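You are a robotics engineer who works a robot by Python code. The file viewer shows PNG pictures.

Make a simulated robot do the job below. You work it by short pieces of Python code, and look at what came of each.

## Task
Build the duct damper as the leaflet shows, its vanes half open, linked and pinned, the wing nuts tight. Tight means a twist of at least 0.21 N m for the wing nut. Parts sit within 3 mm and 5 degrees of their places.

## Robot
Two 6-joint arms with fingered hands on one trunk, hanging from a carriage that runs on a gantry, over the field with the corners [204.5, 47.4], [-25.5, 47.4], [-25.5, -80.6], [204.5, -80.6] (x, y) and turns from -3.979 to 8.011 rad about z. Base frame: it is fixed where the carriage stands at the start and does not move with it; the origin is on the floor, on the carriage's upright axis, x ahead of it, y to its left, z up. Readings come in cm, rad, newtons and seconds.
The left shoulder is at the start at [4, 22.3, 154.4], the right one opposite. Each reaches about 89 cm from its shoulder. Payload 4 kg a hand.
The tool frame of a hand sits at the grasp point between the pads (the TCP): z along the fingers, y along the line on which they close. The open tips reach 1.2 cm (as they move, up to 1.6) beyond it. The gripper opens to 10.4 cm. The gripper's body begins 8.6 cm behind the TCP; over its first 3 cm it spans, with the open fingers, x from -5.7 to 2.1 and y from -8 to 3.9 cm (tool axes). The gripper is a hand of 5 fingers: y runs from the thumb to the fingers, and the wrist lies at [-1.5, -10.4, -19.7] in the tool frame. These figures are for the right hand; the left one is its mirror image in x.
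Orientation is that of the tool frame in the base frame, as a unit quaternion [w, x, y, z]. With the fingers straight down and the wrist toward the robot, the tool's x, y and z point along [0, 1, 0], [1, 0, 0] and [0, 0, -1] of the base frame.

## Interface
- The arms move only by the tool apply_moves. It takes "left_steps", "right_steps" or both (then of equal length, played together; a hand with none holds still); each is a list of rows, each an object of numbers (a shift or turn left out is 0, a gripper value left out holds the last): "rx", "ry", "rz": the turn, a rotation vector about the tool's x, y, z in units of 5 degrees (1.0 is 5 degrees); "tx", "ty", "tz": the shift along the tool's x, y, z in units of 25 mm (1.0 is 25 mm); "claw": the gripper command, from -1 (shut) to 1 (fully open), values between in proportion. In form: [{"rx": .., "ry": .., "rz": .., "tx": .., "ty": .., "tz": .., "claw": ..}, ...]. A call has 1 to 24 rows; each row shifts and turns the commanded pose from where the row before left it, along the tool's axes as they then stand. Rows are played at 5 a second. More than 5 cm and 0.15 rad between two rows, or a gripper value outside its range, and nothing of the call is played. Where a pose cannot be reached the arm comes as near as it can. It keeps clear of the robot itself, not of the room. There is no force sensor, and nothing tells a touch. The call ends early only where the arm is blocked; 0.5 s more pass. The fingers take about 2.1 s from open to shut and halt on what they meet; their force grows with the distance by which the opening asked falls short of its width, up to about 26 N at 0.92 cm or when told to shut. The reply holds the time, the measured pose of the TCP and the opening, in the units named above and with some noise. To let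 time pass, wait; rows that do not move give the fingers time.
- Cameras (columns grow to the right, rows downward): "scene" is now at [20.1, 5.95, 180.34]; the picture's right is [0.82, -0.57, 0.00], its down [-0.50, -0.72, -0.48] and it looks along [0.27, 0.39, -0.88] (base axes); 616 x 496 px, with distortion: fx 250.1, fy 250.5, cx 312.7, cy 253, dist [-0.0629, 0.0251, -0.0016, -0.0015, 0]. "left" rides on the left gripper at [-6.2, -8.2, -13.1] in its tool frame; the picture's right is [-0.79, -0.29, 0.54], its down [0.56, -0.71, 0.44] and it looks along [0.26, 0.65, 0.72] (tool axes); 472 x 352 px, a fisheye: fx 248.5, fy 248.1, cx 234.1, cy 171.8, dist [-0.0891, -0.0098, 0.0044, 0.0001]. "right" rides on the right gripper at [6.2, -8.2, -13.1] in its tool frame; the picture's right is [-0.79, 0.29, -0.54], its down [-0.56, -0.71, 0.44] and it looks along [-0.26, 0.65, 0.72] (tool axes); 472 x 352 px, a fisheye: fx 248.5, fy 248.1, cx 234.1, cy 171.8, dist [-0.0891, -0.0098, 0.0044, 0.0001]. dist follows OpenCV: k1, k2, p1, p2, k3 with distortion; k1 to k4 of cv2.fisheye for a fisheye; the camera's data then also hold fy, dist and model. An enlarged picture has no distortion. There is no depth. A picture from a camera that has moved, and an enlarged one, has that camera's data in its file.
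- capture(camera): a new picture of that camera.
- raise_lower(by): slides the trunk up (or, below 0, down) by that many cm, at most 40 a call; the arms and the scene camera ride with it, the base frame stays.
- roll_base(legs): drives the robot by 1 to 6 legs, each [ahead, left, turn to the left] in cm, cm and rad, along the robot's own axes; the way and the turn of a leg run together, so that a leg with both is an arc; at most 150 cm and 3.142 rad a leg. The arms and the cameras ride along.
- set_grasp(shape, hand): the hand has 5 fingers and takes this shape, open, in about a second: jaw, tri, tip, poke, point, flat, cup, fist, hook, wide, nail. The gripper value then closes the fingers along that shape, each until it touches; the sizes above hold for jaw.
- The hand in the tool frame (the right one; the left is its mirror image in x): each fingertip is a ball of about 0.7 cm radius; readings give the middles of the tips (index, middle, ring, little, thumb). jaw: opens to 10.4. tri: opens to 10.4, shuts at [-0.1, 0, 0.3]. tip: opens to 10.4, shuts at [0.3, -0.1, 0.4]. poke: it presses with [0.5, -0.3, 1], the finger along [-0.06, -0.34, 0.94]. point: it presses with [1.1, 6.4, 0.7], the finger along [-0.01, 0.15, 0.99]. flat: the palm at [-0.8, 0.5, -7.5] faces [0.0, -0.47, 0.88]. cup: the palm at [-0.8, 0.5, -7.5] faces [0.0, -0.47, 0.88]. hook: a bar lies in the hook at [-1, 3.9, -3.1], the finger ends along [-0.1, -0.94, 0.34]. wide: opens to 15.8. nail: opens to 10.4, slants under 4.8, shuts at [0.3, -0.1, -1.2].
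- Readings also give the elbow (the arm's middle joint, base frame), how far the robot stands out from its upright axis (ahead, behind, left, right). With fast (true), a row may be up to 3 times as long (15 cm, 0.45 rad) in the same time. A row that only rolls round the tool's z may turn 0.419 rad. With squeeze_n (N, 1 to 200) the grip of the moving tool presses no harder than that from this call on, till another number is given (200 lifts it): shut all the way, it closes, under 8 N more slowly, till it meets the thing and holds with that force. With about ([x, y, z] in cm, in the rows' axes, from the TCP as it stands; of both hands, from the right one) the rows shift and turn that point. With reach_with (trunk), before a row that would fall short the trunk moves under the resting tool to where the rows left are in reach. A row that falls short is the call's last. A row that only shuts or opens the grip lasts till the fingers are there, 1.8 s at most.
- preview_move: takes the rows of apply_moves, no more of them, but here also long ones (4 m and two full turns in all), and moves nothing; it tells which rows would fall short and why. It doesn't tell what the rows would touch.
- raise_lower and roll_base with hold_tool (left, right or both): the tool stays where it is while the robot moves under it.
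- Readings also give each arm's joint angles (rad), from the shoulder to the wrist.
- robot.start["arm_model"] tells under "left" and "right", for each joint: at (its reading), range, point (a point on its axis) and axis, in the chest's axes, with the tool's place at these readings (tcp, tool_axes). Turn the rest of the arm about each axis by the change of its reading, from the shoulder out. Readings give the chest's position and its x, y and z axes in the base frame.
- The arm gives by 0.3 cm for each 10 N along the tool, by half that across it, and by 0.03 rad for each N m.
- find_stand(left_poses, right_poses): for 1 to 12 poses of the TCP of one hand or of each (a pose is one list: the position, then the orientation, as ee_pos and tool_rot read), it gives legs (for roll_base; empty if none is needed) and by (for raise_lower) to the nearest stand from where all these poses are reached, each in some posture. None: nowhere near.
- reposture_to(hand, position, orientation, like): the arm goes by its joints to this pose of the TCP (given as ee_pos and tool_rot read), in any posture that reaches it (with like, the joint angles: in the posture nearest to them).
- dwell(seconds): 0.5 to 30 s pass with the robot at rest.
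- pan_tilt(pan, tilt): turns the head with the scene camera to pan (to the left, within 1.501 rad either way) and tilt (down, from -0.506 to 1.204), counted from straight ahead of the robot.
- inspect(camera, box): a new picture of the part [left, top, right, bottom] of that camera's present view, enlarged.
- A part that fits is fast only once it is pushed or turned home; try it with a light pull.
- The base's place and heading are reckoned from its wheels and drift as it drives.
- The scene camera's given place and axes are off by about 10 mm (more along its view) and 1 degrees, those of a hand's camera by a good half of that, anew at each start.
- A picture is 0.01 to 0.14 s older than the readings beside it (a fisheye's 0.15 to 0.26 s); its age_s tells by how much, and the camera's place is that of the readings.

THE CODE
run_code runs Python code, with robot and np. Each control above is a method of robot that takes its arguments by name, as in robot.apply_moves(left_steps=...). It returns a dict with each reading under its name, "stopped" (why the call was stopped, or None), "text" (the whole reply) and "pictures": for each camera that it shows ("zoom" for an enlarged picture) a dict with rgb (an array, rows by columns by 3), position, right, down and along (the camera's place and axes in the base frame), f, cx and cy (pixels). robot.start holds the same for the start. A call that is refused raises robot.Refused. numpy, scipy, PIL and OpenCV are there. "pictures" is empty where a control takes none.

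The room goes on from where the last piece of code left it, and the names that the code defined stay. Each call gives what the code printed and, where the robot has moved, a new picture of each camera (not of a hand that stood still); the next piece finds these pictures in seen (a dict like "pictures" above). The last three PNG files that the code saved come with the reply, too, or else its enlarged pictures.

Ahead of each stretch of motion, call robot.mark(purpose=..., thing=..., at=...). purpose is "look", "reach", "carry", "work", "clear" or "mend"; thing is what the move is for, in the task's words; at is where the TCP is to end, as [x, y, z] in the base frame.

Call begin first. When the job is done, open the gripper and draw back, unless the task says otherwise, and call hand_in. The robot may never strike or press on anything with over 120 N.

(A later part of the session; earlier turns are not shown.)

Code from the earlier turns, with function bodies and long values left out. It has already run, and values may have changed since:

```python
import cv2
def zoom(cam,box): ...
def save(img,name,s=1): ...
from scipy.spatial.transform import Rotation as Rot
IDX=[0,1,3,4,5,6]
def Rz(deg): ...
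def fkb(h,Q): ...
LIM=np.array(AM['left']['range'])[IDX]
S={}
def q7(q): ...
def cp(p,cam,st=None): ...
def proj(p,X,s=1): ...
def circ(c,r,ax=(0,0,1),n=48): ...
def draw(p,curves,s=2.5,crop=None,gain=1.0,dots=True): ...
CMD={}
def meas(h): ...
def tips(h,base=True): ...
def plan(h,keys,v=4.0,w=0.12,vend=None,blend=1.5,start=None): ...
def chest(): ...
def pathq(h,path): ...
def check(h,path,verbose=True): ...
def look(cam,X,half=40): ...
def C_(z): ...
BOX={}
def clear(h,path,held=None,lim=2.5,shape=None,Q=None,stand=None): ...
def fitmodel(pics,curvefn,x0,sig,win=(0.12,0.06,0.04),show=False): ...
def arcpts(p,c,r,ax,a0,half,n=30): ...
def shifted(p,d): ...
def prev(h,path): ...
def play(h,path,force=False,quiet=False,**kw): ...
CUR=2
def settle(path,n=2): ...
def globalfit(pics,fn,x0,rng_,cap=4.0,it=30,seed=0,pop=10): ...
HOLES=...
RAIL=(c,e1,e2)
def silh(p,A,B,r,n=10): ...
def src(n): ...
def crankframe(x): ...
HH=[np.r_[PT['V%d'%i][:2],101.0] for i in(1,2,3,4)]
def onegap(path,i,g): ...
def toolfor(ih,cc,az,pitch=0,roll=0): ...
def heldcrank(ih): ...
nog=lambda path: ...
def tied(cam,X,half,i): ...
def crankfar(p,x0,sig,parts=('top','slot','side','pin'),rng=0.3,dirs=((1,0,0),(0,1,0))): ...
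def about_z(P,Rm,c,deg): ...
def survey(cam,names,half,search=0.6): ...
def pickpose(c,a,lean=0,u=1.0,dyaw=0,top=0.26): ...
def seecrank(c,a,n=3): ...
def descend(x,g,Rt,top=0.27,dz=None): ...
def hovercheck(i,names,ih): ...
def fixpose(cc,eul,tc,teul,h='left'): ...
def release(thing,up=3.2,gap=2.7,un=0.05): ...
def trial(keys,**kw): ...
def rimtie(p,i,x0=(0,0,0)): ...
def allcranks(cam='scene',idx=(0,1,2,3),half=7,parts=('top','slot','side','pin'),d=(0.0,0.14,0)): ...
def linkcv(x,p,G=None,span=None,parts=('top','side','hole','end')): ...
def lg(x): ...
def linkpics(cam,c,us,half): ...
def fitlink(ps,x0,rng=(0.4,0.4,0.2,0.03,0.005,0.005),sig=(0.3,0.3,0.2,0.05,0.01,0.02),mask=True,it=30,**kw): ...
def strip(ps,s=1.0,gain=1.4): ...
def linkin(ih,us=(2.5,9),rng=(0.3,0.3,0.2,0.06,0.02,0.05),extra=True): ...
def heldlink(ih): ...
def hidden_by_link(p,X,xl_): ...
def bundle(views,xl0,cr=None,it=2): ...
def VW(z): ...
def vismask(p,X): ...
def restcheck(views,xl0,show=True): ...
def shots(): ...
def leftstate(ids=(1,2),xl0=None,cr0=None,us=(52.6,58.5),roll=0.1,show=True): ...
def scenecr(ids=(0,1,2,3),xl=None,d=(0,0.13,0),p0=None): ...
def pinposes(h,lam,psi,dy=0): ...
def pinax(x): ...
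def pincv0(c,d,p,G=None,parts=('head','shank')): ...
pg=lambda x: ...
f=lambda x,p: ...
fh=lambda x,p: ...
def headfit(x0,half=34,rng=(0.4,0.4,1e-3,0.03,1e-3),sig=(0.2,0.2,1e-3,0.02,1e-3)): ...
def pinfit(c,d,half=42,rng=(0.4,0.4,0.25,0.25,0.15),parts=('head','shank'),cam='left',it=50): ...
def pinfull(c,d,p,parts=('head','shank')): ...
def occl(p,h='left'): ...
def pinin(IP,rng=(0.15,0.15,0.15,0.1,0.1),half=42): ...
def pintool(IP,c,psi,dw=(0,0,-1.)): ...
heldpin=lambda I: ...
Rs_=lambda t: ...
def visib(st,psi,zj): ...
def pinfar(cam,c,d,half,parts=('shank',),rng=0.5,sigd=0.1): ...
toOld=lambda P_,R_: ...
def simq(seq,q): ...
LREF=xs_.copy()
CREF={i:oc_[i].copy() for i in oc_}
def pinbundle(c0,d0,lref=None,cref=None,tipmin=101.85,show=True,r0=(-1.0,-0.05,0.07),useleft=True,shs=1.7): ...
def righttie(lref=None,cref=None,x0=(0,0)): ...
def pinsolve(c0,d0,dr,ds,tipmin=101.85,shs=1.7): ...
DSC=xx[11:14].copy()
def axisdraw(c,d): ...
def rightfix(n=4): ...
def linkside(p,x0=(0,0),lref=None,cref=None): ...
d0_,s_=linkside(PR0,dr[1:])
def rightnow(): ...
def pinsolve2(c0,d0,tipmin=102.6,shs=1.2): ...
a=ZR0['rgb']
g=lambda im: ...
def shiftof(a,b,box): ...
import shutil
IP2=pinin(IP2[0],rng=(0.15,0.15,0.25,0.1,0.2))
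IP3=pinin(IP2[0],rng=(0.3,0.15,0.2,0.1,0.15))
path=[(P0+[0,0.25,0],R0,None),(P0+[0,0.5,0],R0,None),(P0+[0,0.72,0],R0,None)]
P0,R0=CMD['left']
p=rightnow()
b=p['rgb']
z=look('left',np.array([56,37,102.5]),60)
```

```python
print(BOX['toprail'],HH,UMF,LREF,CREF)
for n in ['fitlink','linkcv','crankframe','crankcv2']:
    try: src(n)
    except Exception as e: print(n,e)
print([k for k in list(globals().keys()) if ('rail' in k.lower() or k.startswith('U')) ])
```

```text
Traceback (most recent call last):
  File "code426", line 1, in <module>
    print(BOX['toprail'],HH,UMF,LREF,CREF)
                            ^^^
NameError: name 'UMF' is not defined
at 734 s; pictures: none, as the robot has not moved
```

```python
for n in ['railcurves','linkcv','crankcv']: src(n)
print(RAIL,HOLES)
def rightavg(X,half,n=5):
    p0=robot.capture(camera='right')['pictures']['right']; u,v=proj(cp(p0,'right'),np.array(X))[0]; bx=[u-half,v-half,u+half,v+half]
    zs=[zoom('right',bx) for i in range(n)]; z=dict(zs[0]); z['rgb']=np.mean([q['rgb'].astype(float) for q in zs],0).astype(np.uint8); z['cam']='right'; z['st']=CUR; z['tcp']=meas('right'); return C_(z)
p=shifted(rightavg([66,39,99.5],30),-d0_)
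zt=98.84
cv=[np.linspace([72.6,36.25,zt],[72.6,41.95,zt],30),np.linspace([72.6,41.95,zt],[39.5,41.95,zt],60),np.linspace([72.6,36.25,zt],[62,36.25,zt],30),circ(np.array([56.06,41.19,zt]),0.362,np.array([0,0,1.]),16)]
cv+=[circ(np.array([h[0],h[1],99.95]),0.95,np.array([0,0,1.]),24) for h in HH]
cl,Rl=crankframe(LREF); cv+=[np.array([cl+Rl@[11.8,v,w] for v,w in((0.7,0),(-0.7,0),(-0.7,-0.8),(0.7,-0.8))])]
save(draw(p,cv,2.6,gain=1.3),'/tmp/a.png')
```

```text
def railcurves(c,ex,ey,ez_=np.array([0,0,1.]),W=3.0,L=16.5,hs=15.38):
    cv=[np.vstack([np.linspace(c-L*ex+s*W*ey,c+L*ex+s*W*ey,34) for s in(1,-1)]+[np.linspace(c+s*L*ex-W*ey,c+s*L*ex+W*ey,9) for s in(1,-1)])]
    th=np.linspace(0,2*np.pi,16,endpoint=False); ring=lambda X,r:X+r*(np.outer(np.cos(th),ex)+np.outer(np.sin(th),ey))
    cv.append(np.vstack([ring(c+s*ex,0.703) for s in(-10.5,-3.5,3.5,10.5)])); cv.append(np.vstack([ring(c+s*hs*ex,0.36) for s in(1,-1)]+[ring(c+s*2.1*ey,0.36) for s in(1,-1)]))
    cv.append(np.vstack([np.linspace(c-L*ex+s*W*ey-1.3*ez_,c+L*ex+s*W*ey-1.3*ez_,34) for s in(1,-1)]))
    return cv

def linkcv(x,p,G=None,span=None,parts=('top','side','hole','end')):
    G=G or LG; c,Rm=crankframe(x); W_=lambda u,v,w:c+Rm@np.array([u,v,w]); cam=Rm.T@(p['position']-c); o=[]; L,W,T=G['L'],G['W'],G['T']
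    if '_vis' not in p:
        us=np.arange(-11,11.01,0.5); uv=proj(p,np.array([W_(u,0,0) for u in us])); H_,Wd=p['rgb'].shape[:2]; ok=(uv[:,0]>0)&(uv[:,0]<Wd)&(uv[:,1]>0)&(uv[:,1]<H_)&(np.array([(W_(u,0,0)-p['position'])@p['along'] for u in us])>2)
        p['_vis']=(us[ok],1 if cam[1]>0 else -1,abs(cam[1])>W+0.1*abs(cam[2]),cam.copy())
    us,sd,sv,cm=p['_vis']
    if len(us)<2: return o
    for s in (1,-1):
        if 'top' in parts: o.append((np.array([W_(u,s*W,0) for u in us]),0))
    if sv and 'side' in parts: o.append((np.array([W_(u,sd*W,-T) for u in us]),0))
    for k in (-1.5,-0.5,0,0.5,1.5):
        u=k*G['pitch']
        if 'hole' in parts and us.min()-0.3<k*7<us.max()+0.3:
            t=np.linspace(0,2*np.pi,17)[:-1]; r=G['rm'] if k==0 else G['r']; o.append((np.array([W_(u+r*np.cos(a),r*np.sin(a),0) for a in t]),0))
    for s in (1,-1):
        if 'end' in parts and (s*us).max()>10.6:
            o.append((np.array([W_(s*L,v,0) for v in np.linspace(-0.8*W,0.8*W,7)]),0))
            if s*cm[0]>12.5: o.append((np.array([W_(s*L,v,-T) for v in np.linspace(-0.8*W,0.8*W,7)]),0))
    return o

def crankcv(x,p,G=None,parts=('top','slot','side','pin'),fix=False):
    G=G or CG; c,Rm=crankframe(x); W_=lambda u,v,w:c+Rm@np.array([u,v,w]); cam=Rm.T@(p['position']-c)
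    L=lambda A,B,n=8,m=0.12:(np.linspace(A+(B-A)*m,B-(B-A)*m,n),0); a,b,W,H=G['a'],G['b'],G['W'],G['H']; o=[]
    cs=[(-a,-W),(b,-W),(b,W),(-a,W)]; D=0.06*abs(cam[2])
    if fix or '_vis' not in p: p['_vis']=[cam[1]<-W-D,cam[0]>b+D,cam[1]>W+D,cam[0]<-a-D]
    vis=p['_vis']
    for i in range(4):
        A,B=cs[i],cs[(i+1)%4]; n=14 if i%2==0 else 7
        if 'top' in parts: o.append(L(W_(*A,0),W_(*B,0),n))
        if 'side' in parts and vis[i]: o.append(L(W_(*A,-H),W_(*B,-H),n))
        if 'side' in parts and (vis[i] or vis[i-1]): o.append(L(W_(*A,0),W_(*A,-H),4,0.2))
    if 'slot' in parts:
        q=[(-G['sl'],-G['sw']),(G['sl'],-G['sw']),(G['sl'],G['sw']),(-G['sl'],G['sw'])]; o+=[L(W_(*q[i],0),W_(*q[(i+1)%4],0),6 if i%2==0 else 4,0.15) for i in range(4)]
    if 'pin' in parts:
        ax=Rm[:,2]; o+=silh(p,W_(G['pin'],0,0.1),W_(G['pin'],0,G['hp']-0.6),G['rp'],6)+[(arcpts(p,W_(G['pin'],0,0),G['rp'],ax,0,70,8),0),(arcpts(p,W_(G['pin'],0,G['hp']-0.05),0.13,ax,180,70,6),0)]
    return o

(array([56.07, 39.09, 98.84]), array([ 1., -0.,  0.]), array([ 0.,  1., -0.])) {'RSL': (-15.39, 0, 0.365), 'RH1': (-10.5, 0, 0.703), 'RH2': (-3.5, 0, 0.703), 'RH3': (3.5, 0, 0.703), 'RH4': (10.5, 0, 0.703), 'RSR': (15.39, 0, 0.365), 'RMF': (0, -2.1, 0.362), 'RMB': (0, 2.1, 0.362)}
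at 734 s; pictures: a.png
```

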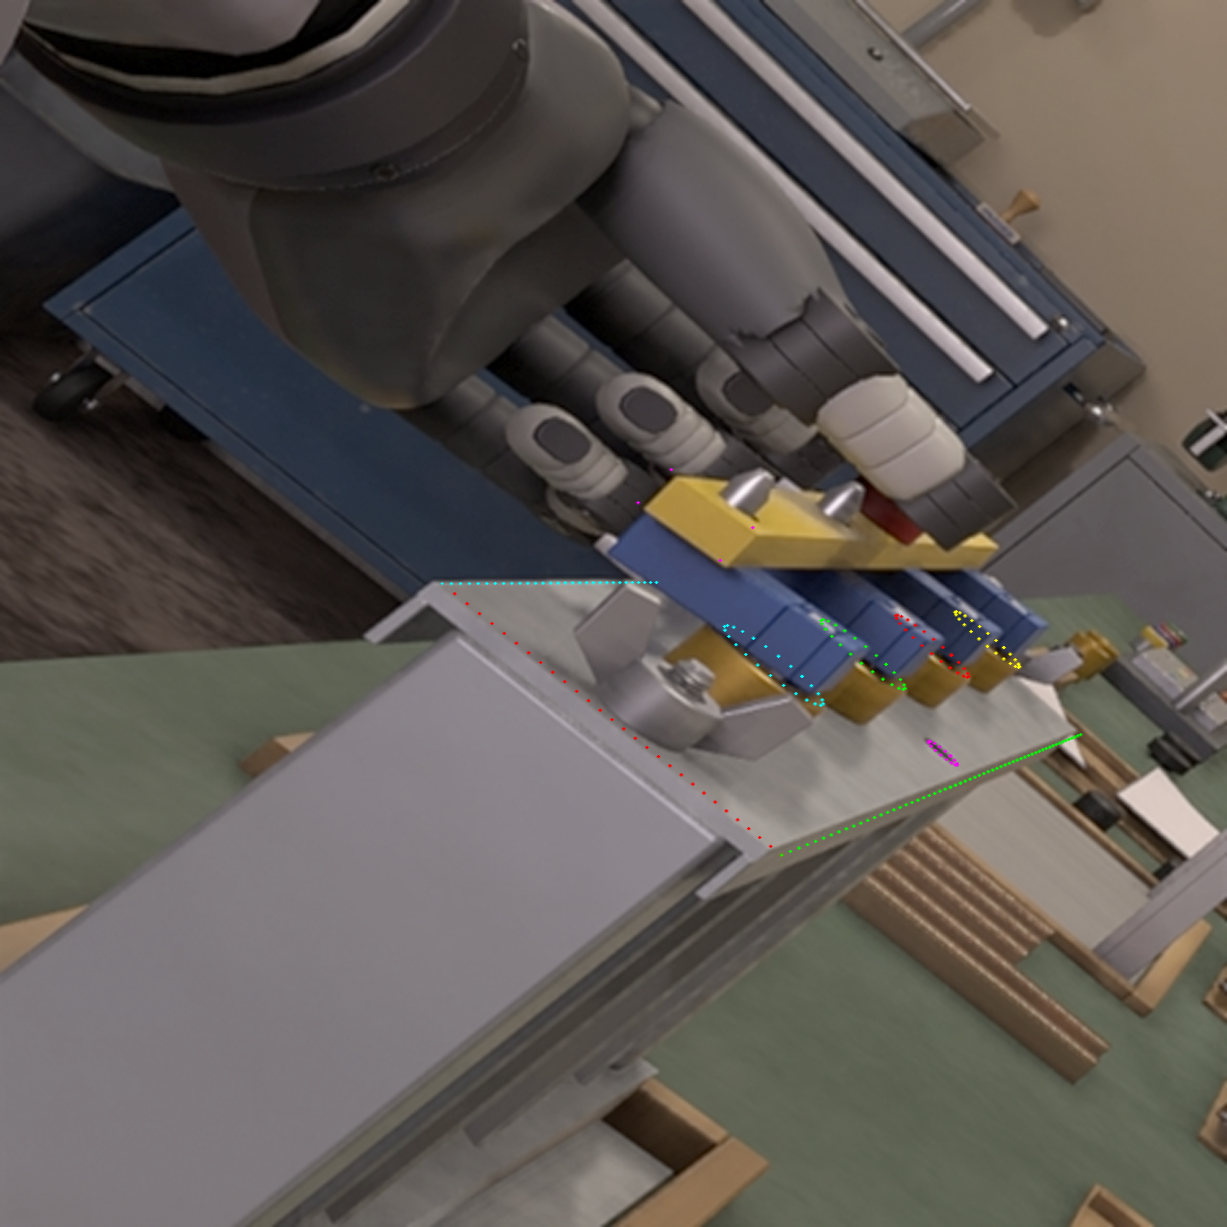

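```python
def endfit(show=True,link0=(36.85,101.7,0.11,0.0)):
    p=shifted(rightavg([68,39,99.8],22),-d0_)
    def fr(x,p):
        c=np.array([56.07+x[0],39.09+x[1],98.84+x[2]]); Rm=Rot.from_euler('ZYX',[x[3],x[4],x[5]]).as_matrix(); W=x[6]; L=16.5; T=lambda u,v,w:c+Rm@np.array([u,v,w]); ln=lambda A,B,n:(np.linspace(T(*A),T(*B),n),0)
        o=[ln((L,-W+0.2,0),(L,W-0.2,0),24),ln((L-0.3,W,0),(-13,W,0),40),ln((L-0.3,-W,0),(L-3.5,-W,0),14),ln((L,-W,-0.15),(L,-W,-1.2),10),ln((L,W,-0.15),(L,W,-1.2),10),ln((L-0.3,W,-1.33),(-10,W,-1.33),20)]
        o.append((circ(T(0,2.1,0),0.362,Rm[:,2],14),0)); return o
    x0=np.array([0,0,0,0,0,0,2.88]); xg,s=globalfit([p],fr,x0,np.array([0.5,0.25,0.25,0.012,0.012,0.03,0.15]),it=80)
    x,sd,e=fitmodel([p],fr,xg,[0.4,0.2,0.2,0.01,0.01,0.03,0.1],win=(0.08,0.05,0.04)); print('rail',x.round(3).tolist(),sd.round(3).tolist(),round(e,2),round(s,2))
    c=np.array([56.07+x[0],39.09+x[1],98.84+x[2]]); Rm=Rot.from_euler('ZYX',[x[3],x[4],x[5]]).as_matrix()
    def fl(y,p):
        cl=c+Rm@[y[4],y[0]-39.09,y[1]-98.84]; Rl=Rm@Rot.from_euler('ZYX',[y[3],y[5],y[2]]).as_matrix(); T=lambda u,v,w:cl+Rl@np.array([u,v,w]); ln=lambda A,B,n:(np.linspace(T(*A),T(*B),n),0); L=11.8
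        return [ln((L,-0.6,0),(L,0.6,0),8),ln((L,-0.6,-0.8),(L,0.6,-0.8),8),ln((L,-0.7,-0.1),(L,-0.7,-0.7),6),ln((L,0.7,-0.1),(L,0.7,-0.7),6),ln((L-0.3,0.7,-0.8),(-11,0.7,-0.8),30),ln((L-0.3,0.7,0),(2,0.7,0),14),ln((L-0.2,-0.7,0),(L-1.6,-0.7,0),5)]
    y0=np.r_[link0,0,0]; yg,s=globalfit([p],fl,y0,np.array([0.3,0.2,0.08,0.012,0.1,0.004]),it=80); y,sd,e=fitmodel([p],fl,yg,[0.2,0.2,0.05,0.01,0.05,0.003],win=(0.06,0.04))
    print('link top y,z',y[:2].round(3).tolist(),'lean',np.degrees(y[2]).round(2),'yaw',np.degrees(y[3]).round(2),'sd',sd.round(3).tolist(),round(e,2),round(s,2))
    if show: save(draw(p,[c_ for c_,_ in fr(x,p)+fl(y,p)],2.6,gain=1.3),'/tmp/a.png')
    return p,x,y,c,Rm
for i in range(3): E=endfit()
```

```text
rail [0.131, -0.07, 0.026, -0.002, 0.003, -0.003, 2.797] [0.383, 0.044, 0.07, 0.001, 0.002, 0.002, 0.024] 0.29 1.0
link top y,z [36.881, 101.654] lean 6.4 yaw 0.23 sd [0.029, 0.034, 0.007, 0.002, 0.05, 0.003] 0.26 0.99
rail [-0.143, -0.102, -0.023, -0.002, 0.004, -0.003, 2.814] [0.317, 0.036, 0.058, 0.001, 0.001, 0.002, 0.02] 0.31 1.0
link top y,z [36.905, 101.702] lean 6.2 yaw 0.09 sd [0.03, 0.037, 0.007, 0.002, 0.05, 0.003] 0.22 0.99
rail [0.118, -0.071, 0.026, -0.002, 0.003, -0.003, 2.797] [0.353, 0.041, 0.064, 0.001, 0.001, 0.002, 0.022] 0.28 1.0
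link top y,z [36.891, 101.67] lean 6.38 yaw 0.21 sd [0.029, 0.035, 0.007, 0.002, 0.049, 0.003] 0.23 0.99
at 734 s; pictures: a.png
```

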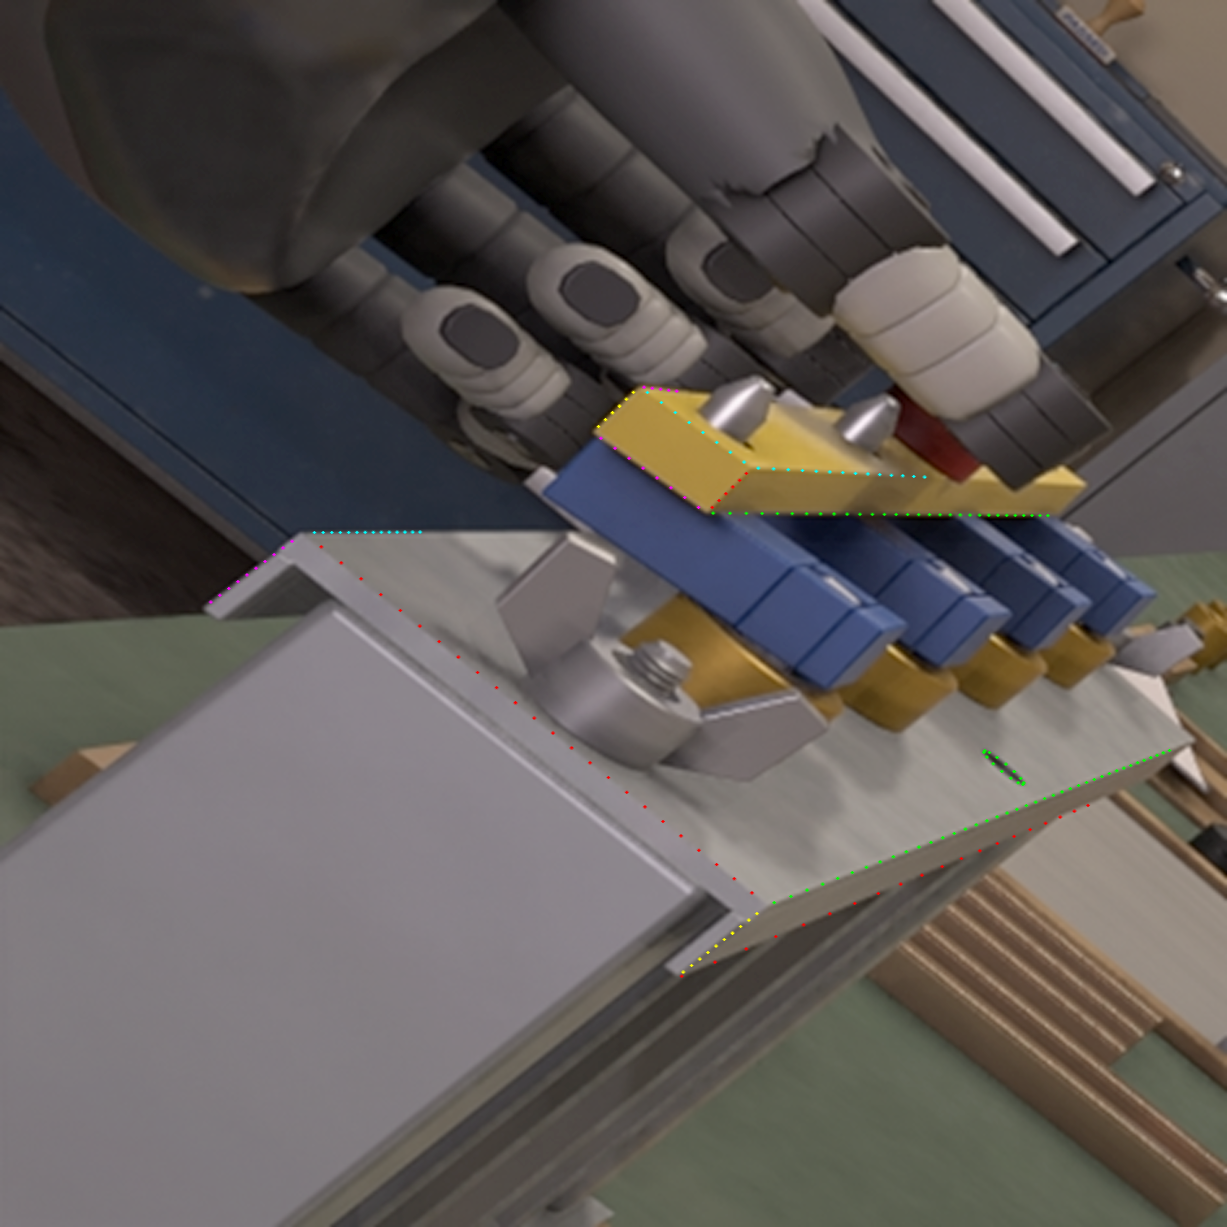

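```python
P0,R0=CMD['left']; print(P0,chest()[0], S['left_elbow'] if 'left_elbow' in S else None)
pc=cp(robot.capture(camera='scene')['pictures']['scene'],'scene')['position']; print(pc)
for end in [(50,20,107),(47,20,106),(52,16,106),(46,16,104)]:
    keys=[(P0+[0,-0.5,1.0],R0,None,1.2),(P0+[0,-3,3.0],R0,None,2.5),(np.array(end,float),R0,None,4)]
    path=nog(settle(plan('left',keys,v=4,w=0.135),0)); print(end,len(path),prev('left',path)); check('left',path)
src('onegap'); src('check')
```

```text
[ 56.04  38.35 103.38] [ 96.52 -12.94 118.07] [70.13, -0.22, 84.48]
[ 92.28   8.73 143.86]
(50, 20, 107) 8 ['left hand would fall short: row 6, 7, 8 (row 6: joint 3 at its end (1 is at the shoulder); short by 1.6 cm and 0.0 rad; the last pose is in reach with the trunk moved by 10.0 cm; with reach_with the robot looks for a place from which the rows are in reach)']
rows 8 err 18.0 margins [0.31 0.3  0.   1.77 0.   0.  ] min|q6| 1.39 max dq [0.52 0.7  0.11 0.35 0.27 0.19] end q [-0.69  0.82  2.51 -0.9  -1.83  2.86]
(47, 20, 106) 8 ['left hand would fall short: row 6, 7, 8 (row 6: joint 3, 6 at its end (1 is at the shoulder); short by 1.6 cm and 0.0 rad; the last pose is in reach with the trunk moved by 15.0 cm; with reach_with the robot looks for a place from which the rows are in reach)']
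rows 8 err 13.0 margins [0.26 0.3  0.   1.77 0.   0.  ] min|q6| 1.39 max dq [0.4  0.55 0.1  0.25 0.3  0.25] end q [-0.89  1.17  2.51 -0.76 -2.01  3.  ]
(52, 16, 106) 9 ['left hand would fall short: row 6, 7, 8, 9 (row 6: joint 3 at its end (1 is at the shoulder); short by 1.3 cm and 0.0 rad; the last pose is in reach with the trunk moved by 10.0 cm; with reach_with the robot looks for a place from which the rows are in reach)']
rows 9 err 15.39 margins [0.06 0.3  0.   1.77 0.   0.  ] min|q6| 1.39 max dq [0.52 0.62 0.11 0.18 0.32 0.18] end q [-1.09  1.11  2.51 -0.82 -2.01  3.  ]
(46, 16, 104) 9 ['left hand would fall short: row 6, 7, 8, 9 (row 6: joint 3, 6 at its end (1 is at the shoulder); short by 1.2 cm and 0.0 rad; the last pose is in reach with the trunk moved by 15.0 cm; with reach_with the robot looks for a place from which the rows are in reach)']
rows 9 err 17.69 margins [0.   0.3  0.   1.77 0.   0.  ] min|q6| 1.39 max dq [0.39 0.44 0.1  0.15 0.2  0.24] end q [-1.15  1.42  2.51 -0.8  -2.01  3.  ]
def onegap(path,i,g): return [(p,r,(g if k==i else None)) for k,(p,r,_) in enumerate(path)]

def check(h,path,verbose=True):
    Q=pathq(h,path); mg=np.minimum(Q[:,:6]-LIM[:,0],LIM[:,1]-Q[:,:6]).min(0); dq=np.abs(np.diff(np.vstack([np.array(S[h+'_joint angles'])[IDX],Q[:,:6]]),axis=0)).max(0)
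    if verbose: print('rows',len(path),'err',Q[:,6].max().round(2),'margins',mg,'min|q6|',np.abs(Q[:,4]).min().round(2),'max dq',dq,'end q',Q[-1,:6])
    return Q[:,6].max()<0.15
at 734 s; pictures: scene
```

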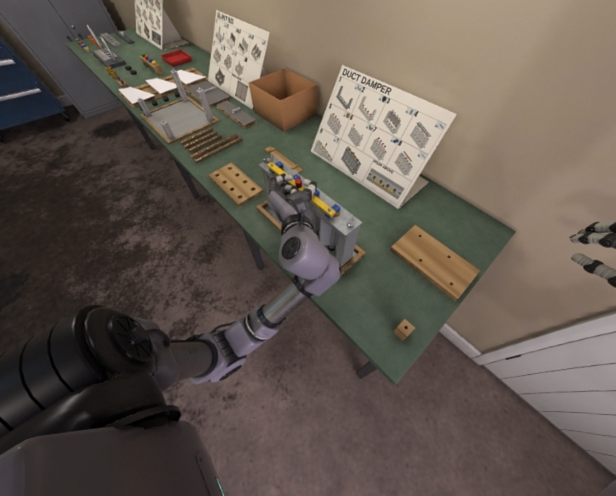

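```python
res=[]
for x in (30,36,42):
  for y in (12,18,24):
    for z in (104,109):
      for yaw in (15,30,45):
        R1=Rz(yaw)@R0
        keys=[(P0+[0,-0.5,1.0],R0,None,1.2),(P0+[-0.5,-2.5,3.2],R0,None,2.5),(np.array([x,y,z],float),R1,None,4)]
        path=nog(plan('left',keys,v=4,w=0.135)); Q=pathq('left',path); mg=np.minimum(Q[:,:6]-LIM[:,0],LIM[:,1]-Q[:,:6]).min()
        if Q[:,6].max()<0.15: res.append((round(float(mg),2),x,y,z,yaw,len(path)))
print(sorted(res)[::-1][:30])
```

```text
[]
at 734 s; pictures: none, as the robot has not moved
```

```python
print(LIM, np.array(S['left_joint angles'])[IDX])
for x,y,z,yaw in [(36,18,104,30),(30,24,104,15),(42,24,109,0),(42,24,109,-15)]:
    keys=[(P0+[0,-0.5,1.0],R0,None,1.2),(P0+[-0.5,-2.5,3.2],R0,None,2.5),(np.array([x,y,z],float),Rz(yaw)@R0,None,4)]
    path=nog(plan('left',keys,v=4,w=0.135)); Q=pathq('left',path); print((x,y,z,yaw)); print(Q)
```

```text
[[-1.15  2.97]
 [-0.17  2.57]
 [ 0.03  2.51]
 [-2.86  2.86]
 [-2.01  2.01]
 [-3.    3.  ]] [ 0.08  0.15  2.1  -1.07 -1.39  2.63]
(36, 18, 104, 30)
[[ 0.1   0.13  2.1  -1.09 -1.39  2.62  0.01]
 [ 0.11  0.15  2.16 -1.07 -1.42  2.57  0.  ]
 [ 0.08  0.2   2.22 -1.04 -1.49  2.55  0.  ]
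 [ 0.02  0.34  2.26 -1.   -1.61  2.64  0.  ]
 [-0.08  0.5   2.28 -0.93 -1.75  2.77  0.01]
 [-0.2   0.69  2.31 -0.81 -1.91  2.96  0.01]
 [-0.41  0.98  2.35 -0.6  -2.01  3.    6.77]
 [-0.35  0.72  2.29 -0.81 -2.01  2.96 16.18]
 [-0.61  1.09  2.34 -0.52 -2.01  3.   14.68]
 [-0.64  0.92  2.32 -0.67 -2.01  2.94 26.68]]
(30, 24, 104, 15)
[[ 0.1   0.13  2.1  -1.09 -1.39  2.62  0.01]
 [ 0.11  0.14  2.15 -1.07 -1.42  2.57  0.  ]
 [ 0.09  0.2   2.22 -1.03 -1.48  2.55  0.  ]
 [ 0.02  0.38  2.25 -0.93 -1.58  2.66  0.  ]
 [-0.1   0.6   2.27 -0.79 -1.7   2.84  0.01]
 [-0.3   0.93  2.3  -0.58 -1.84  3.    3.49]
 [-0.62  1.4   2.34 -0.22 -2.01  3.    8.45]
 [-0.63  1.4   2.33 -0.19 -2.01  3.    8.75]
 [-0.82  1.54  2.3  -0.14 -2.01  3.   14.65]
 [-0.79  1.39  2.25 -0.26 -2.01  3.   20.31]
 [-0.88  1.55  2.27 -0.05 -2.01  3.   18.38]]
(42, 24, 109, 0)
[[ 0.1   0.13  2.1  -1.09 -1.39  2.62  0.01]
 [ 0.11  0.14  2.16 -1.07 -1.42  2.57  0.  ]
 [ 0.08  0.21  2.24 -1.01 -1.49  2.54  0.  ]
 [-0.02  0.42  2.33 -0.88 -1.61  2.64  0.02]
 [-0.23  0.79  2.42 -0.67 -1.79  2.95  0.  ]
 [-0.58  1.28  2.51 -0.43 -2.01  3.    6.5 ]
 [-0.43  0.94  2.47 -0.67 -1.84  2.69 16.81]
 [-0.46  1.11  2.51 -0.58 -2.01  3.   11.37]]
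(42, 24, 109, -15)
[[ 0.1   0.13  2.1  -1.09 -1.39  2.62  0.01]
 [ 0.11  0.15  2.16 -1.07 -1.42  2.57  0.  ]
 [ 0.07  0.23  2.25 -0.99 -1.48  2.54  0.  ]
 [-0.09  0.51  2.37 -0.79 -1.61  2.71  0.  ]
 [-0.48  1.15  2.49 -0.49 -1.85  3.    3.76]
 [-0.46  1.09  2.51 -0.54 -1.85  3.    7.9 ]
 [-0.4   0.84  2.47 -0.74 -1.77  2.53 15.05]
 [-0.23  0.61  2.44 -0.87 -1.78  2.65 11.89]]
at 734 s; pictures: none, as the robot has not moved
```

```python
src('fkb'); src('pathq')
keys=[(P0+[0,-0.5,1.0],R0,None,1.2),(P0+[-0.5,-2.5,3.2],R0,None,2.5)]
path0=nog(plan('left',keys,v=4,w=0.135)); q1=pathq('left',path0)[-1,:6]; C,Hc=chest()
rng=np.random.default_rng(0); Qs=q1+rng.uniform(-1,1,(40000,6))*[0.7,0.7,0.3,0.4,0.3,0.3]
ok=(np.minimum(Qs-LIM[:,0],LIM[:,1]-Qs).min(1)>0.2); Qs=Qs[ok]
out=fkb('left',Qs); Pw=out[0]@Hc.T+C; print(Pw.shape)
for tgt in [(36,16,106),(40,18,107),(32,18,108)]:
    cost=np.linalg.norm(Pw-tgt,axis=1)+6*np.linalg.norm(Qs-q1,axis=1); i=cost.argmin(); Rw=Hc@out[1][i]
    print(tgt,Pw[i],Qs[i]-q1,np.degrees(Rot.from_matrix(Rw@R0.T).as_rotvec()))
```

```text
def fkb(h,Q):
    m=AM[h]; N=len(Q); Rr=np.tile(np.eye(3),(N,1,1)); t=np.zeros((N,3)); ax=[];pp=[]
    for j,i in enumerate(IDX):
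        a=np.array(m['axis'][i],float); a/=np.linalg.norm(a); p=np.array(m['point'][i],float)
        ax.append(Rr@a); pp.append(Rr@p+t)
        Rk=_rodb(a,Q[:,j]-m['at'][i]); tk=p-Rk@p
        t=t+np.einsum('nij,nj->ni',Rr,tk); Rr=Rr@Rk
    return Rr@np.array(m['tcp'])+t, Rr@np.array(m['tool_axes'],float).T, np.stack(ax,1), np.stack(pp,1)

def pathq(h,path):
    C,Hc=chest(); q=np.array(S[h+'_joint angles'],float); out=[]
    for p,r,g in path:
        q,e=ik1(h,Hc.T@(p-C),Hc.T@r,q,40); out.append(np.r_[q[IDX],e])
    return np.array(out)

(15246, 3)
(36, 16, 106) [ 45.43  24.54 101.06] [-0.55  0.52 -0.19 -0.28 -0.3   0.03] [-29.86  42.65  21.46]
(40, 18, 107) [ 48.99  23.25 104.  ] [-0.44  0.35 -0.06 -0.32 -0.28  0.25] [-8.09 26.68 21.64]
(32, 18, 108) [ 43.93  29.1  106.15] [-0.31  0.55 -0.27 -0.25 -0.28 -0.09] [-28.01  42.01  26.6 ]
at 734 s; pictures: none, as the robot has not moved
```

```python
Qs=q1+rng.uniform(-1,1,(200000,6))*[0.9,0.9,0.3,0.5,0.5,0.4]
ok=(np.minimum(Qs-LIM[:,0],LIM[:,1]-Qs).min(1)>0.12); Qs=Qs[ok]
out=fkb('left',Qs); Pw=out[0]@Hc.T+C; Rw=Hc@out[1]; ang=np.linalg.norm(Rot.from_matrix(Rw@R0.T).as_rotvec(),axis=1)
ok=(Pw[:,1]<24)&(Pw[:,0]<50)&(Pw[:,2]>106)
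cost=np.where(ok,ang+0.3*np.linalg.norm(Qs-q1,axis=1),9); 
for i in np.argsort(cost)[:4]:
    print(Pw[i],np.degrees(Rot.from_matrix(Rw[i]@R0.T).as_rotvec()),Qs[i])
i=cost.argmin()
keys=[(P0+[0,-0.5,1.0],R0,None,1.0),(P0+[-0.5,-2.5,3.2],R0,None,2.0),(Pw[i],Rw[i],None,3.5)]
path=onegap(plan('left',keys,v=4,w=0.135),4,10.4); check('left',path); print(prev('left',path))
clear('left',[(p_,r,2.8 if k<4 else 10.4) for k,(p_,r,_) in enumerate(path)],shape='tip')
print(np.array([p_ for p_,_,_ in path]))
```

```text
[ 49.8   23.89 109.14] [ 0.94 11.08 15.51] [-0.19  0.52  2.38 -1.15 -1.79  2.71]
[ 49.52  22.94 106.73] [ 1.39 10.43 18.23] [-0.24  0.48  2.34 -1.2  -1.79  2.8 ]
[ 49.51  23.19 107.78] [-1.8  17.36 13.  ] [-0.36  0.62  2.37 -1.16 -1.78  2.8 ]
[ 48.96  23.67 108.96] [10.85  4.3  22.06] [-0.1   0.47  2.32 -1.18 -1.85  2.88]
rows 8 err 0.01 margins [0.96 0.3  0.13 1.71 0.22 0.3 ] min|q6| 1.39 max dq [0.08 0.1  0.06 0.04 0.1  0.06] end q [-0.19  0.52  2.38 -1.15 -1.79  2.71]
['every row is in reach']
clear {'fingers-shaft2': (2.5, 0), 'fingers-blade3': (2.4, 0), 'fingers-toprail': (1.6, 0), 'fingers-crank3': (1.3, 0), 'fingers-cpin3': (1.7, 0), 'fingers-crank2': (2.1, 0), 'fingers-cpin2': (0.9, 0), 'fingers-linkon': (1.2, 0), 'thumb-shaft3': (2.4, 0), 'thumb-crank3': (2.1, 0), 'thumb-cpin3': (0.6, 0), 'thumb-linkon': (1.4, 0)}
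[[ 56.04  38.13 103.81]
 [ 55.94  37.45 104.8 ]
 [ 55.6   36.2  106.1 ]
 [ 54.62  33.93 106.99]
 [ 53.24  31.07 107.6 ]
 [ 51.86  28.2  108.22]
 [ 50.51  25.37 108.82]
 [ 49.8   23.89 109.14]]
at 734 s; pictures: scene
```

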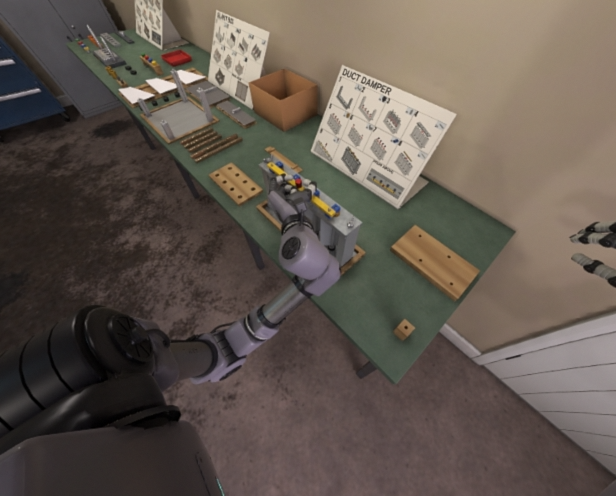

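```python
robot.mark(purpose='clear',thing='red pin',at=[float(v) for v in path[-1][0]])
play('left',path)
z=look('scene',np.array([56,37,100.5]),12); b=rightavg([58,37.5,101],13)
save(np.hstack([cv2.resize(z['rgb'],(992,800)),cv2.resize(b['rgb'],(800,800))]),'/tmp/a.png')
z=look('scene',np.array([56,39,93]),62); save(z['rgb'],'/tmp/b.png',2.2)
```

```text
left t 735.6 P [ 49.35  23.78 109.09] dP [-0.45 -0.11 -0.05] dR [-0.06  0.15 -0.77] gap 9.26 chest z 118.07
at 736 s; pictures: scene, left, a.png, b.png
```

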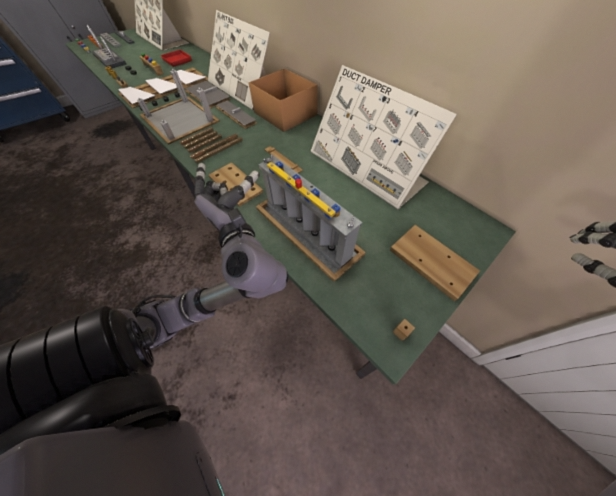

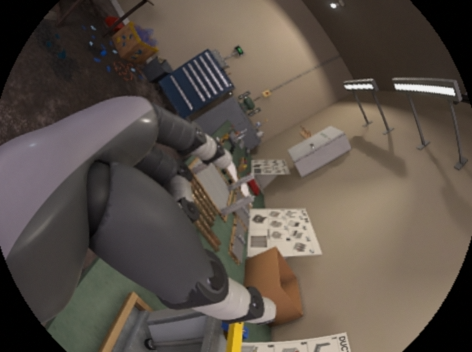

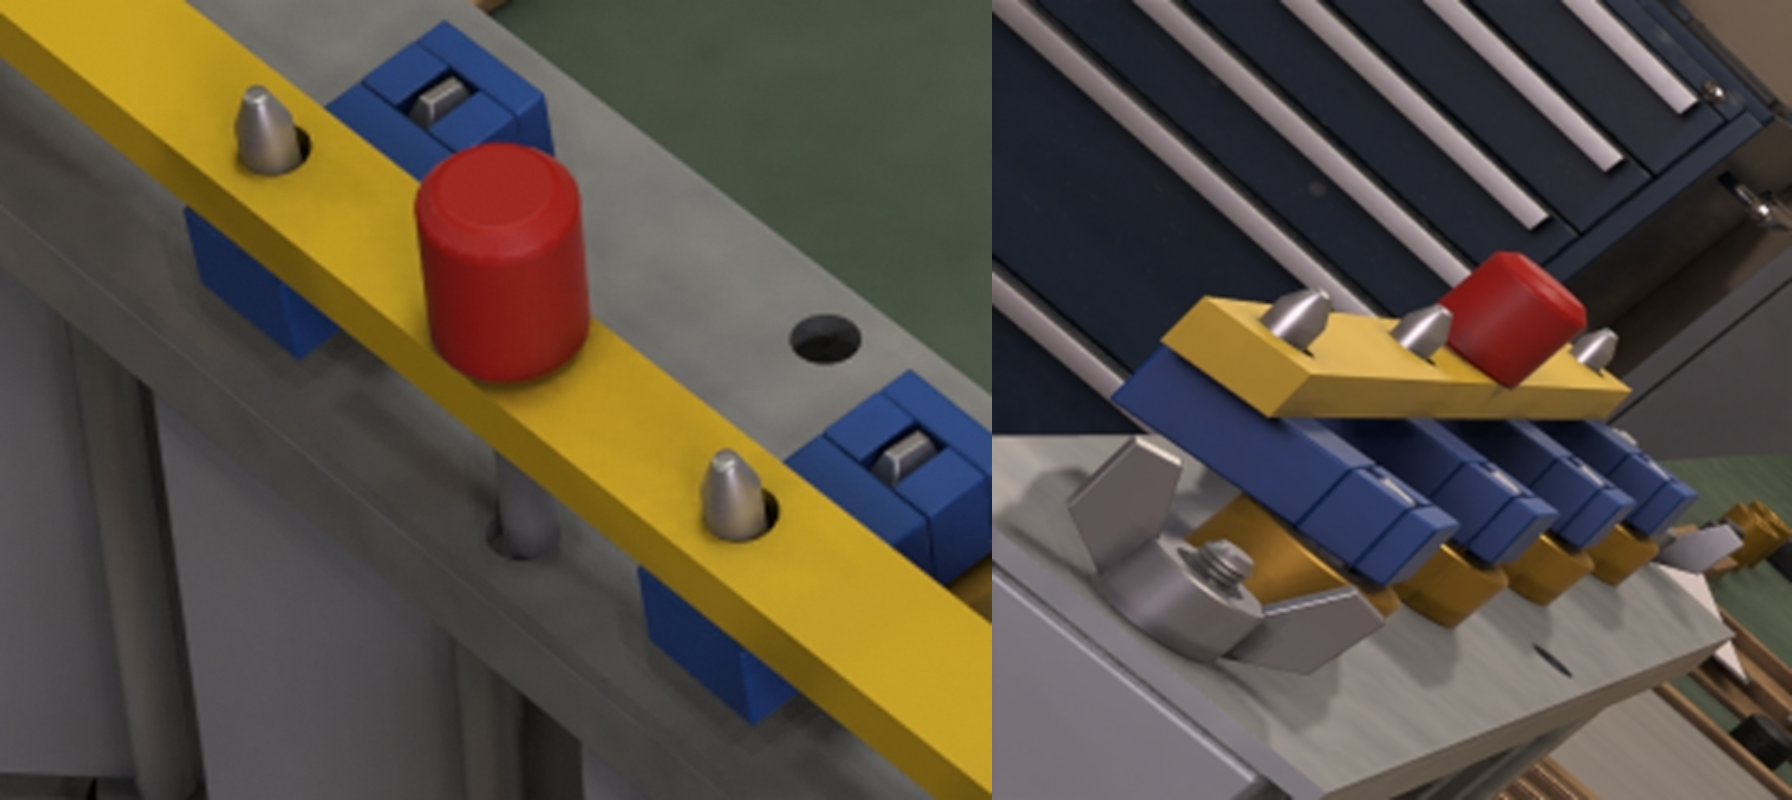

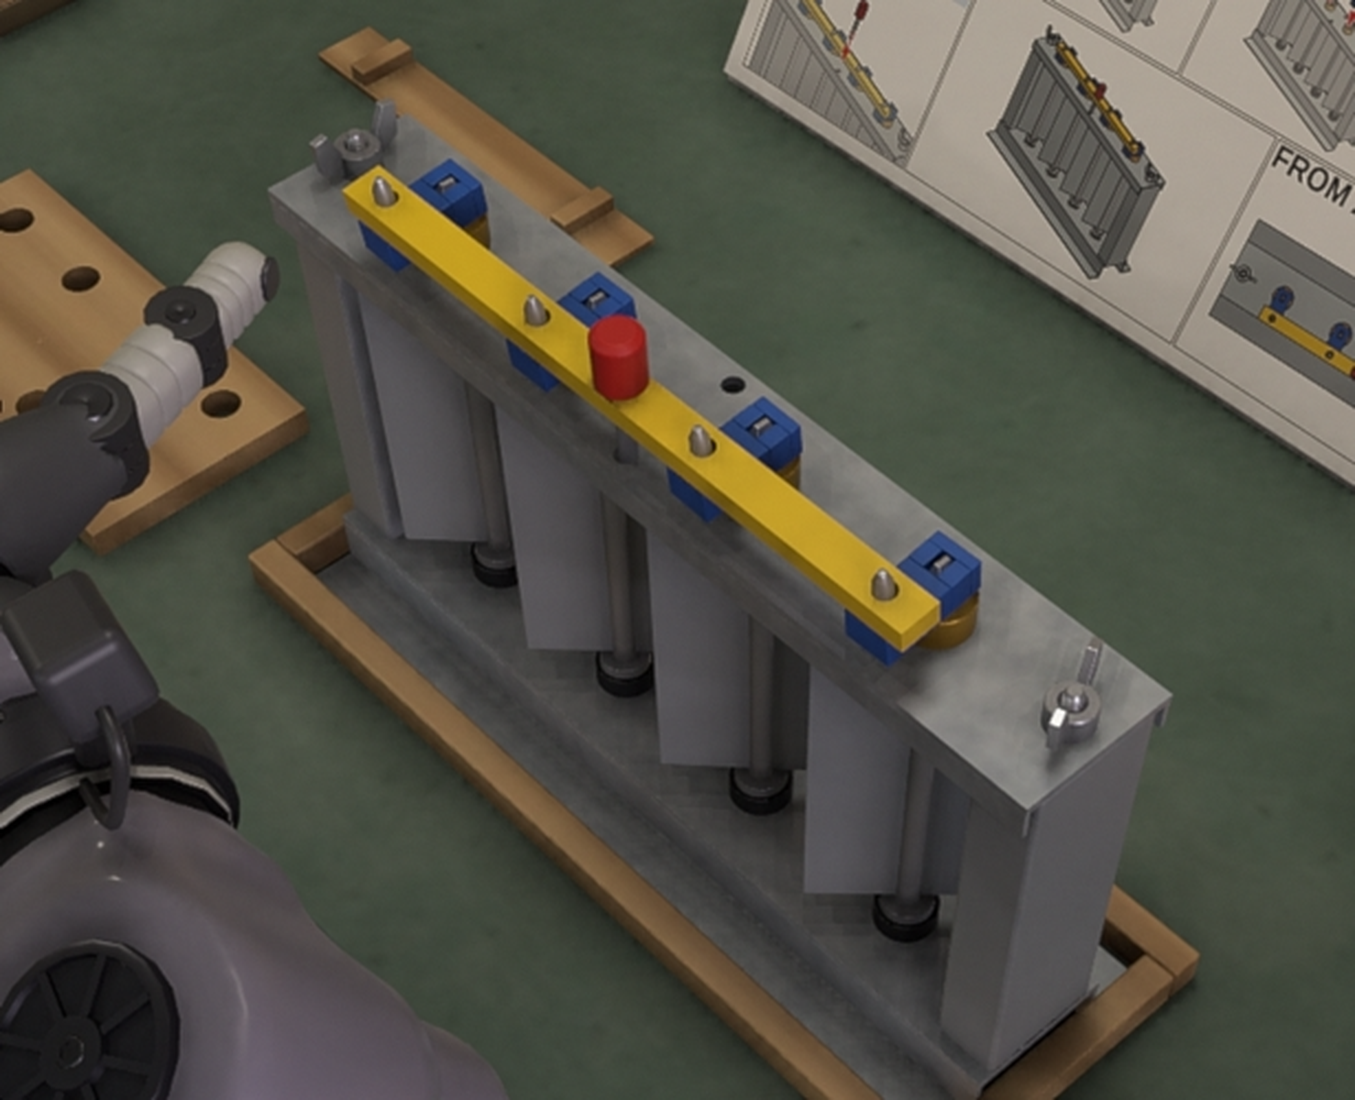

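```python
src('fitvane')
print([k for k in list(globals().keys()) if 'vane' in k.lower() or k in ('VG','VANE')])
E=endfit(show=False); pE,xE,yE,cE,RE=E
pr=dict(pE); pr={k:v for k,v in pr.items() if not k.startswith('_')}
ps_=shifted(C_(look('scene',np.array([56,37,101]),10)),-DSC)
D=lambda x:np.array([x[3],x[4],-1])/np.linalg.norm([x[3],x[4],-1])
def f(x,p):
    c=x[:3]; d=D(x)
    if p['cam']=='right':
        c=c+np.r_[0,x[5],x[6]]
        return silh(p,c-d*1.45,c-d*0.75,0.8,8)+[silh(p,c-d*0.7,c-d*0.1,0.8,6)[k] for k in (ks_,)]+[(arcpts(p,c-d*1.78,0.6,d,0,55,8),0)]
    return pinfull(c,d,p,('head',))+silh(p,c+d*2.1,c+d*2.7,0.29,6)
A=silh(pr,np.array([56,37,102.]),np.array([56,37,103.]),0.8,2); ks_=0 if A[0][0][0][1]<A[1][0][0][1] else 1
ks_=0 if silh(pr,np.array([56,37,103.]),np.array([56,37,102.]),0.8,2)[0][0][0][1]>37 else 1
x0=np.array([56.05,36.8,101.75,0,0.05,0,0]); [f(x0,p) for p in (ps_,pr)]
xg,s=globalfit([ps_,pr],f,x0,np.array([0.25,0.25,0.01,0.06,0.1,0.3,0.3]),it=100); x,sd,e=fitmodel([ps_,pr],f,xg,[0.2,0.2,0.01,0.05,0.05,0.2,0.2],win=(0.08,0.05,0.04)); print(x,np.degrees(x[3:5]),np.degrees(sd[3:5]),e,s)
for p in (ps_,pr): p['cv']=[c for c,_ in f(x,p)]
save(strip([ps_,pr],1.8),'/tmp/a.png')
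```

```text
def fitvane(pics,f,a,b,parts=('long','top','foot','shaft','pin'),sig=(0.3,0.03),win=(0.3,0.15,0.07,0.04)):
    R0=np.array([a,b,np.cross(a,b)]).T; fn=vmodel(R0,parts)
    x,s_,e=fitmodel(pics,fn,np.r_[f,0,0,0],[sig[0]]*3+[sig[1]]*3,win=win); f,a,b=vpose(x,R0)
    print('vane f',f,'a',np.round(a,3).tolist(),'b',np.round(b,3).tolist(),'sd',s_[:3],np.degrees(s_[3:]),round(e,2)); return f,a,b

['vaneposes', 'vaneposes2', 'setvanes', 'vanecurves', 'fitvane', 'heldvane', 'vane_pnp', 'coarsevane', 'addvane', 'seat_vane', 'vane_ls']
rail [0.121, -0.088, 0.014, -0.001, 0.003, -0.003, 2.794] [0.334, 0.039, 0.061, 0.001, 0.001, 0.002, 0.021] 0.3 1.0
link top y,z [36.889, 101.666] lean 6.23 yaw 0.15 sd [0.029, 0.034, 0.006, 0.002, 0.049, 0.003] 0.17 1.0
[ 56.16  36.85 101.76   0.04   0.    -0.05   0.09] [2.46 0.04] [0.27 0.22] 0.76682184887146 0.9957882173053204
at 736 s; pictures: a.png
```

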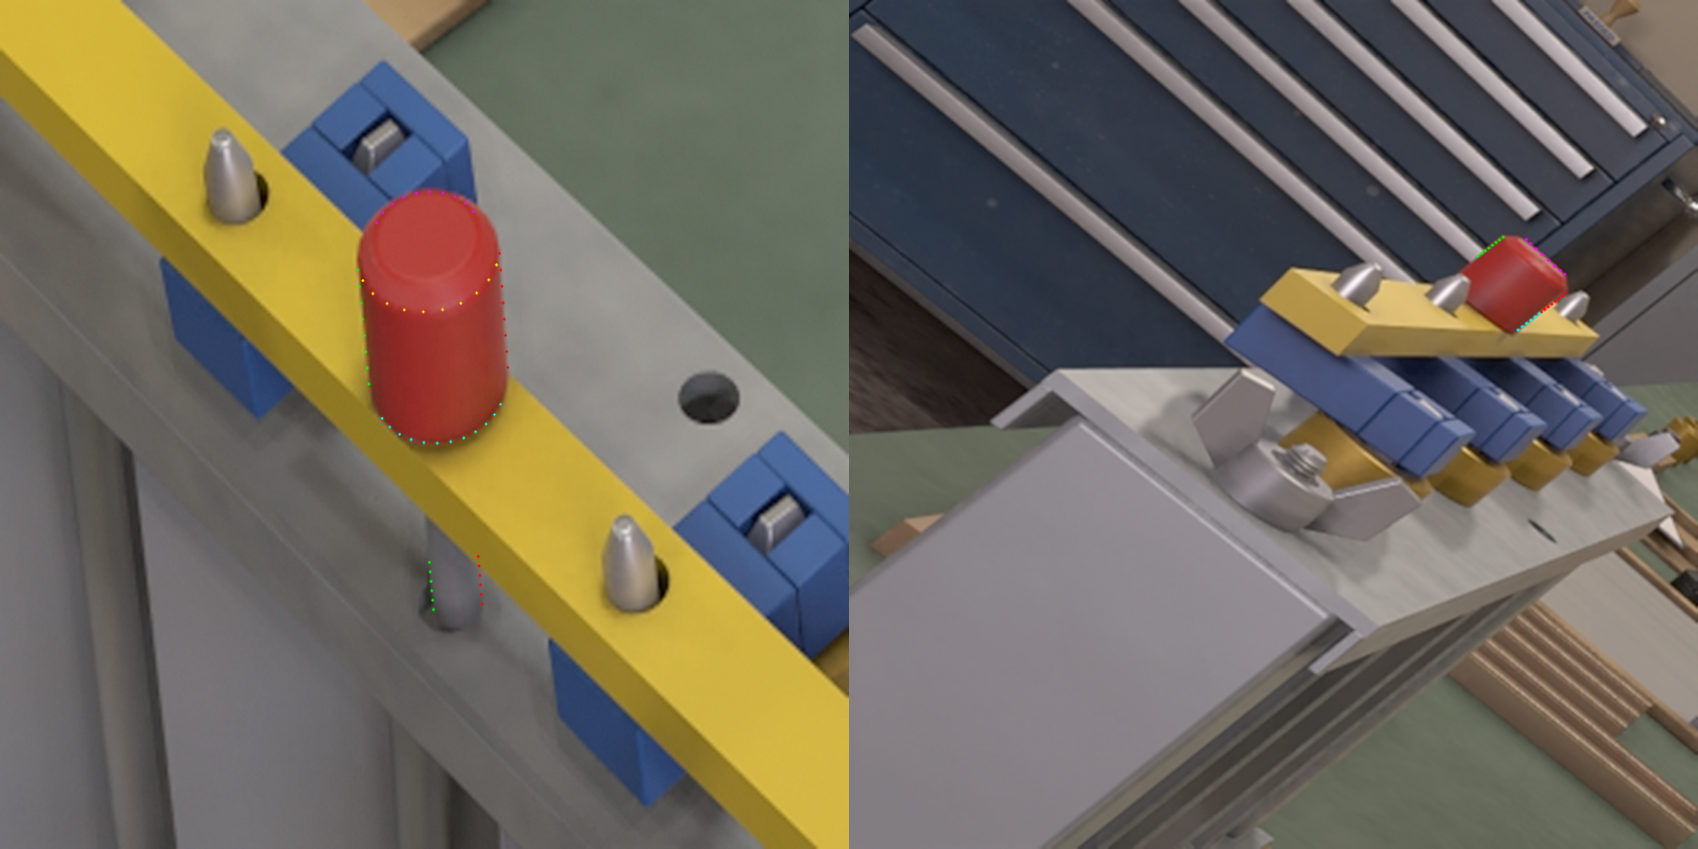

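```python
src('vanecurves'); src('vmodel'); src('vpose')
for i in range(1,5): print(BOX['blade%d'%i])
ims=[look('scene',np.array([h[0]-0.8,38.3,84.5]),13)['rgb'] for h in HH]
save(np.vstack([np.hstack(ims[:2]),np.hstack(ims[2:])]),'/tmp/a.png',1.3)
```

```text
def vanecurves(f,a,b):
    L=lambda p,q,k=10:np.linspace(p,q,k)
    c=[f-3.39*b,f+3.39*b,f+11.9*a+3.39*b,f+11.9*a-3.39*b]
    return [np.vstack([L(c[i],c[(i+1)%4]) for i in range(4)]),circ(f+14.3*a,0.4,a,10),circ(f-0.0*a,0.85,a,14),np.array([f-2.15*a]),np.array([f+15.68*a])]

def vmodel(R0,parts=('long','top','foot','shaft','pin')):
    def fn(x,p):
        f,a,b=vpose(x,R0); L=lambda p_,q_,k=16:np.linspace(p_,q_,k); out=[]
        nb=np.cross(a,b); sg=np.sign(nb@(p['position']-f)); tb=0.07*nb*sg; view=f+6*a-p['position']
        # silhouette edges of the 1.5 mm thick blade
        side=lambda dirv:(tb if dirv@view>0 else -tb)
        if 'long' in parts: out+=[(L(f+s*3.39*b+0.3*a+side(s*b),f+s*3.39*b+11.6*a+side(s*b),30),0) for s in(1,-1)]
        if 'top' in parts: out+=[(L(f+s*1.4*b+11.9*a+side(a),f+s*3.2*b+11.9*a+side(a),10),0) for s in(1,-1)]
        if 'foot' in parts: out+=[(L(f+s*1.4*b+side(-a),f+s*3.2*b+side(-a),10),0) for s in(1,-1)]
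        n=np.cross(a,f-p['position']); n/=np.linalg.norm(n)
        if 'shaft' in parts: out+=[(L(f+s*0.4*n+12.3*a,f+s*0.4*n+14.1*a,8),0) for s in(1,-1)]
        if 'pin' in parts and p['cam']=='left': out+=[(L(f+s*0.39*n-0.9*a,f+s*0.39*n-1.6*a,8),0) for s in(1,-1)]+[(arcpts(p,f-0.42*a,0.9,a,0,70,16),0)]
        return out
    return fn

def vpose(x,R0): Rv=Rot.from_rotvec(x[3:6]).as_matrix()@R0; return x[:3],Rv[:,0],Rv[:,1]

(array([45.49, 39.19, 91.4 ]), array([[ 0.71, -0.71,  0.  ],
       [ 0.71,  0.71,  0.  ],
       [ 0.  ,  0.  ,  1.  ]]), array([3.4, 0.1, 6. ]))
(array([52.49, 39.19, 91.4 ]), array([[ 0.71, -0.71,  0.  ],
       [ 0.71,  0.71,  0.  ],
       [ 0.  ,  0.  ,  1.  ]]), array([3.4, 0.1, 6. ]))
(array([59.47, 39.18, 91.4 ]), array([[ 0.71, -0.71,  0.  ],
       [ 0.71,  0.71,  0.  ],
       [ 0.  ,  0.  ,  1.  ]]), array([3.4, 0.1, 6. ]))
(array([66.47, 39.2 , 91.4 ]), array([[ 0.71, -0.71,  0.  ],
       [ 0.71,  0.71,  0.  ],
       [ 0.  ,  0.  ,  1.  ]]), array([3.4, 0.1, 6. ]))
at 736 s; pictures: a.png
```

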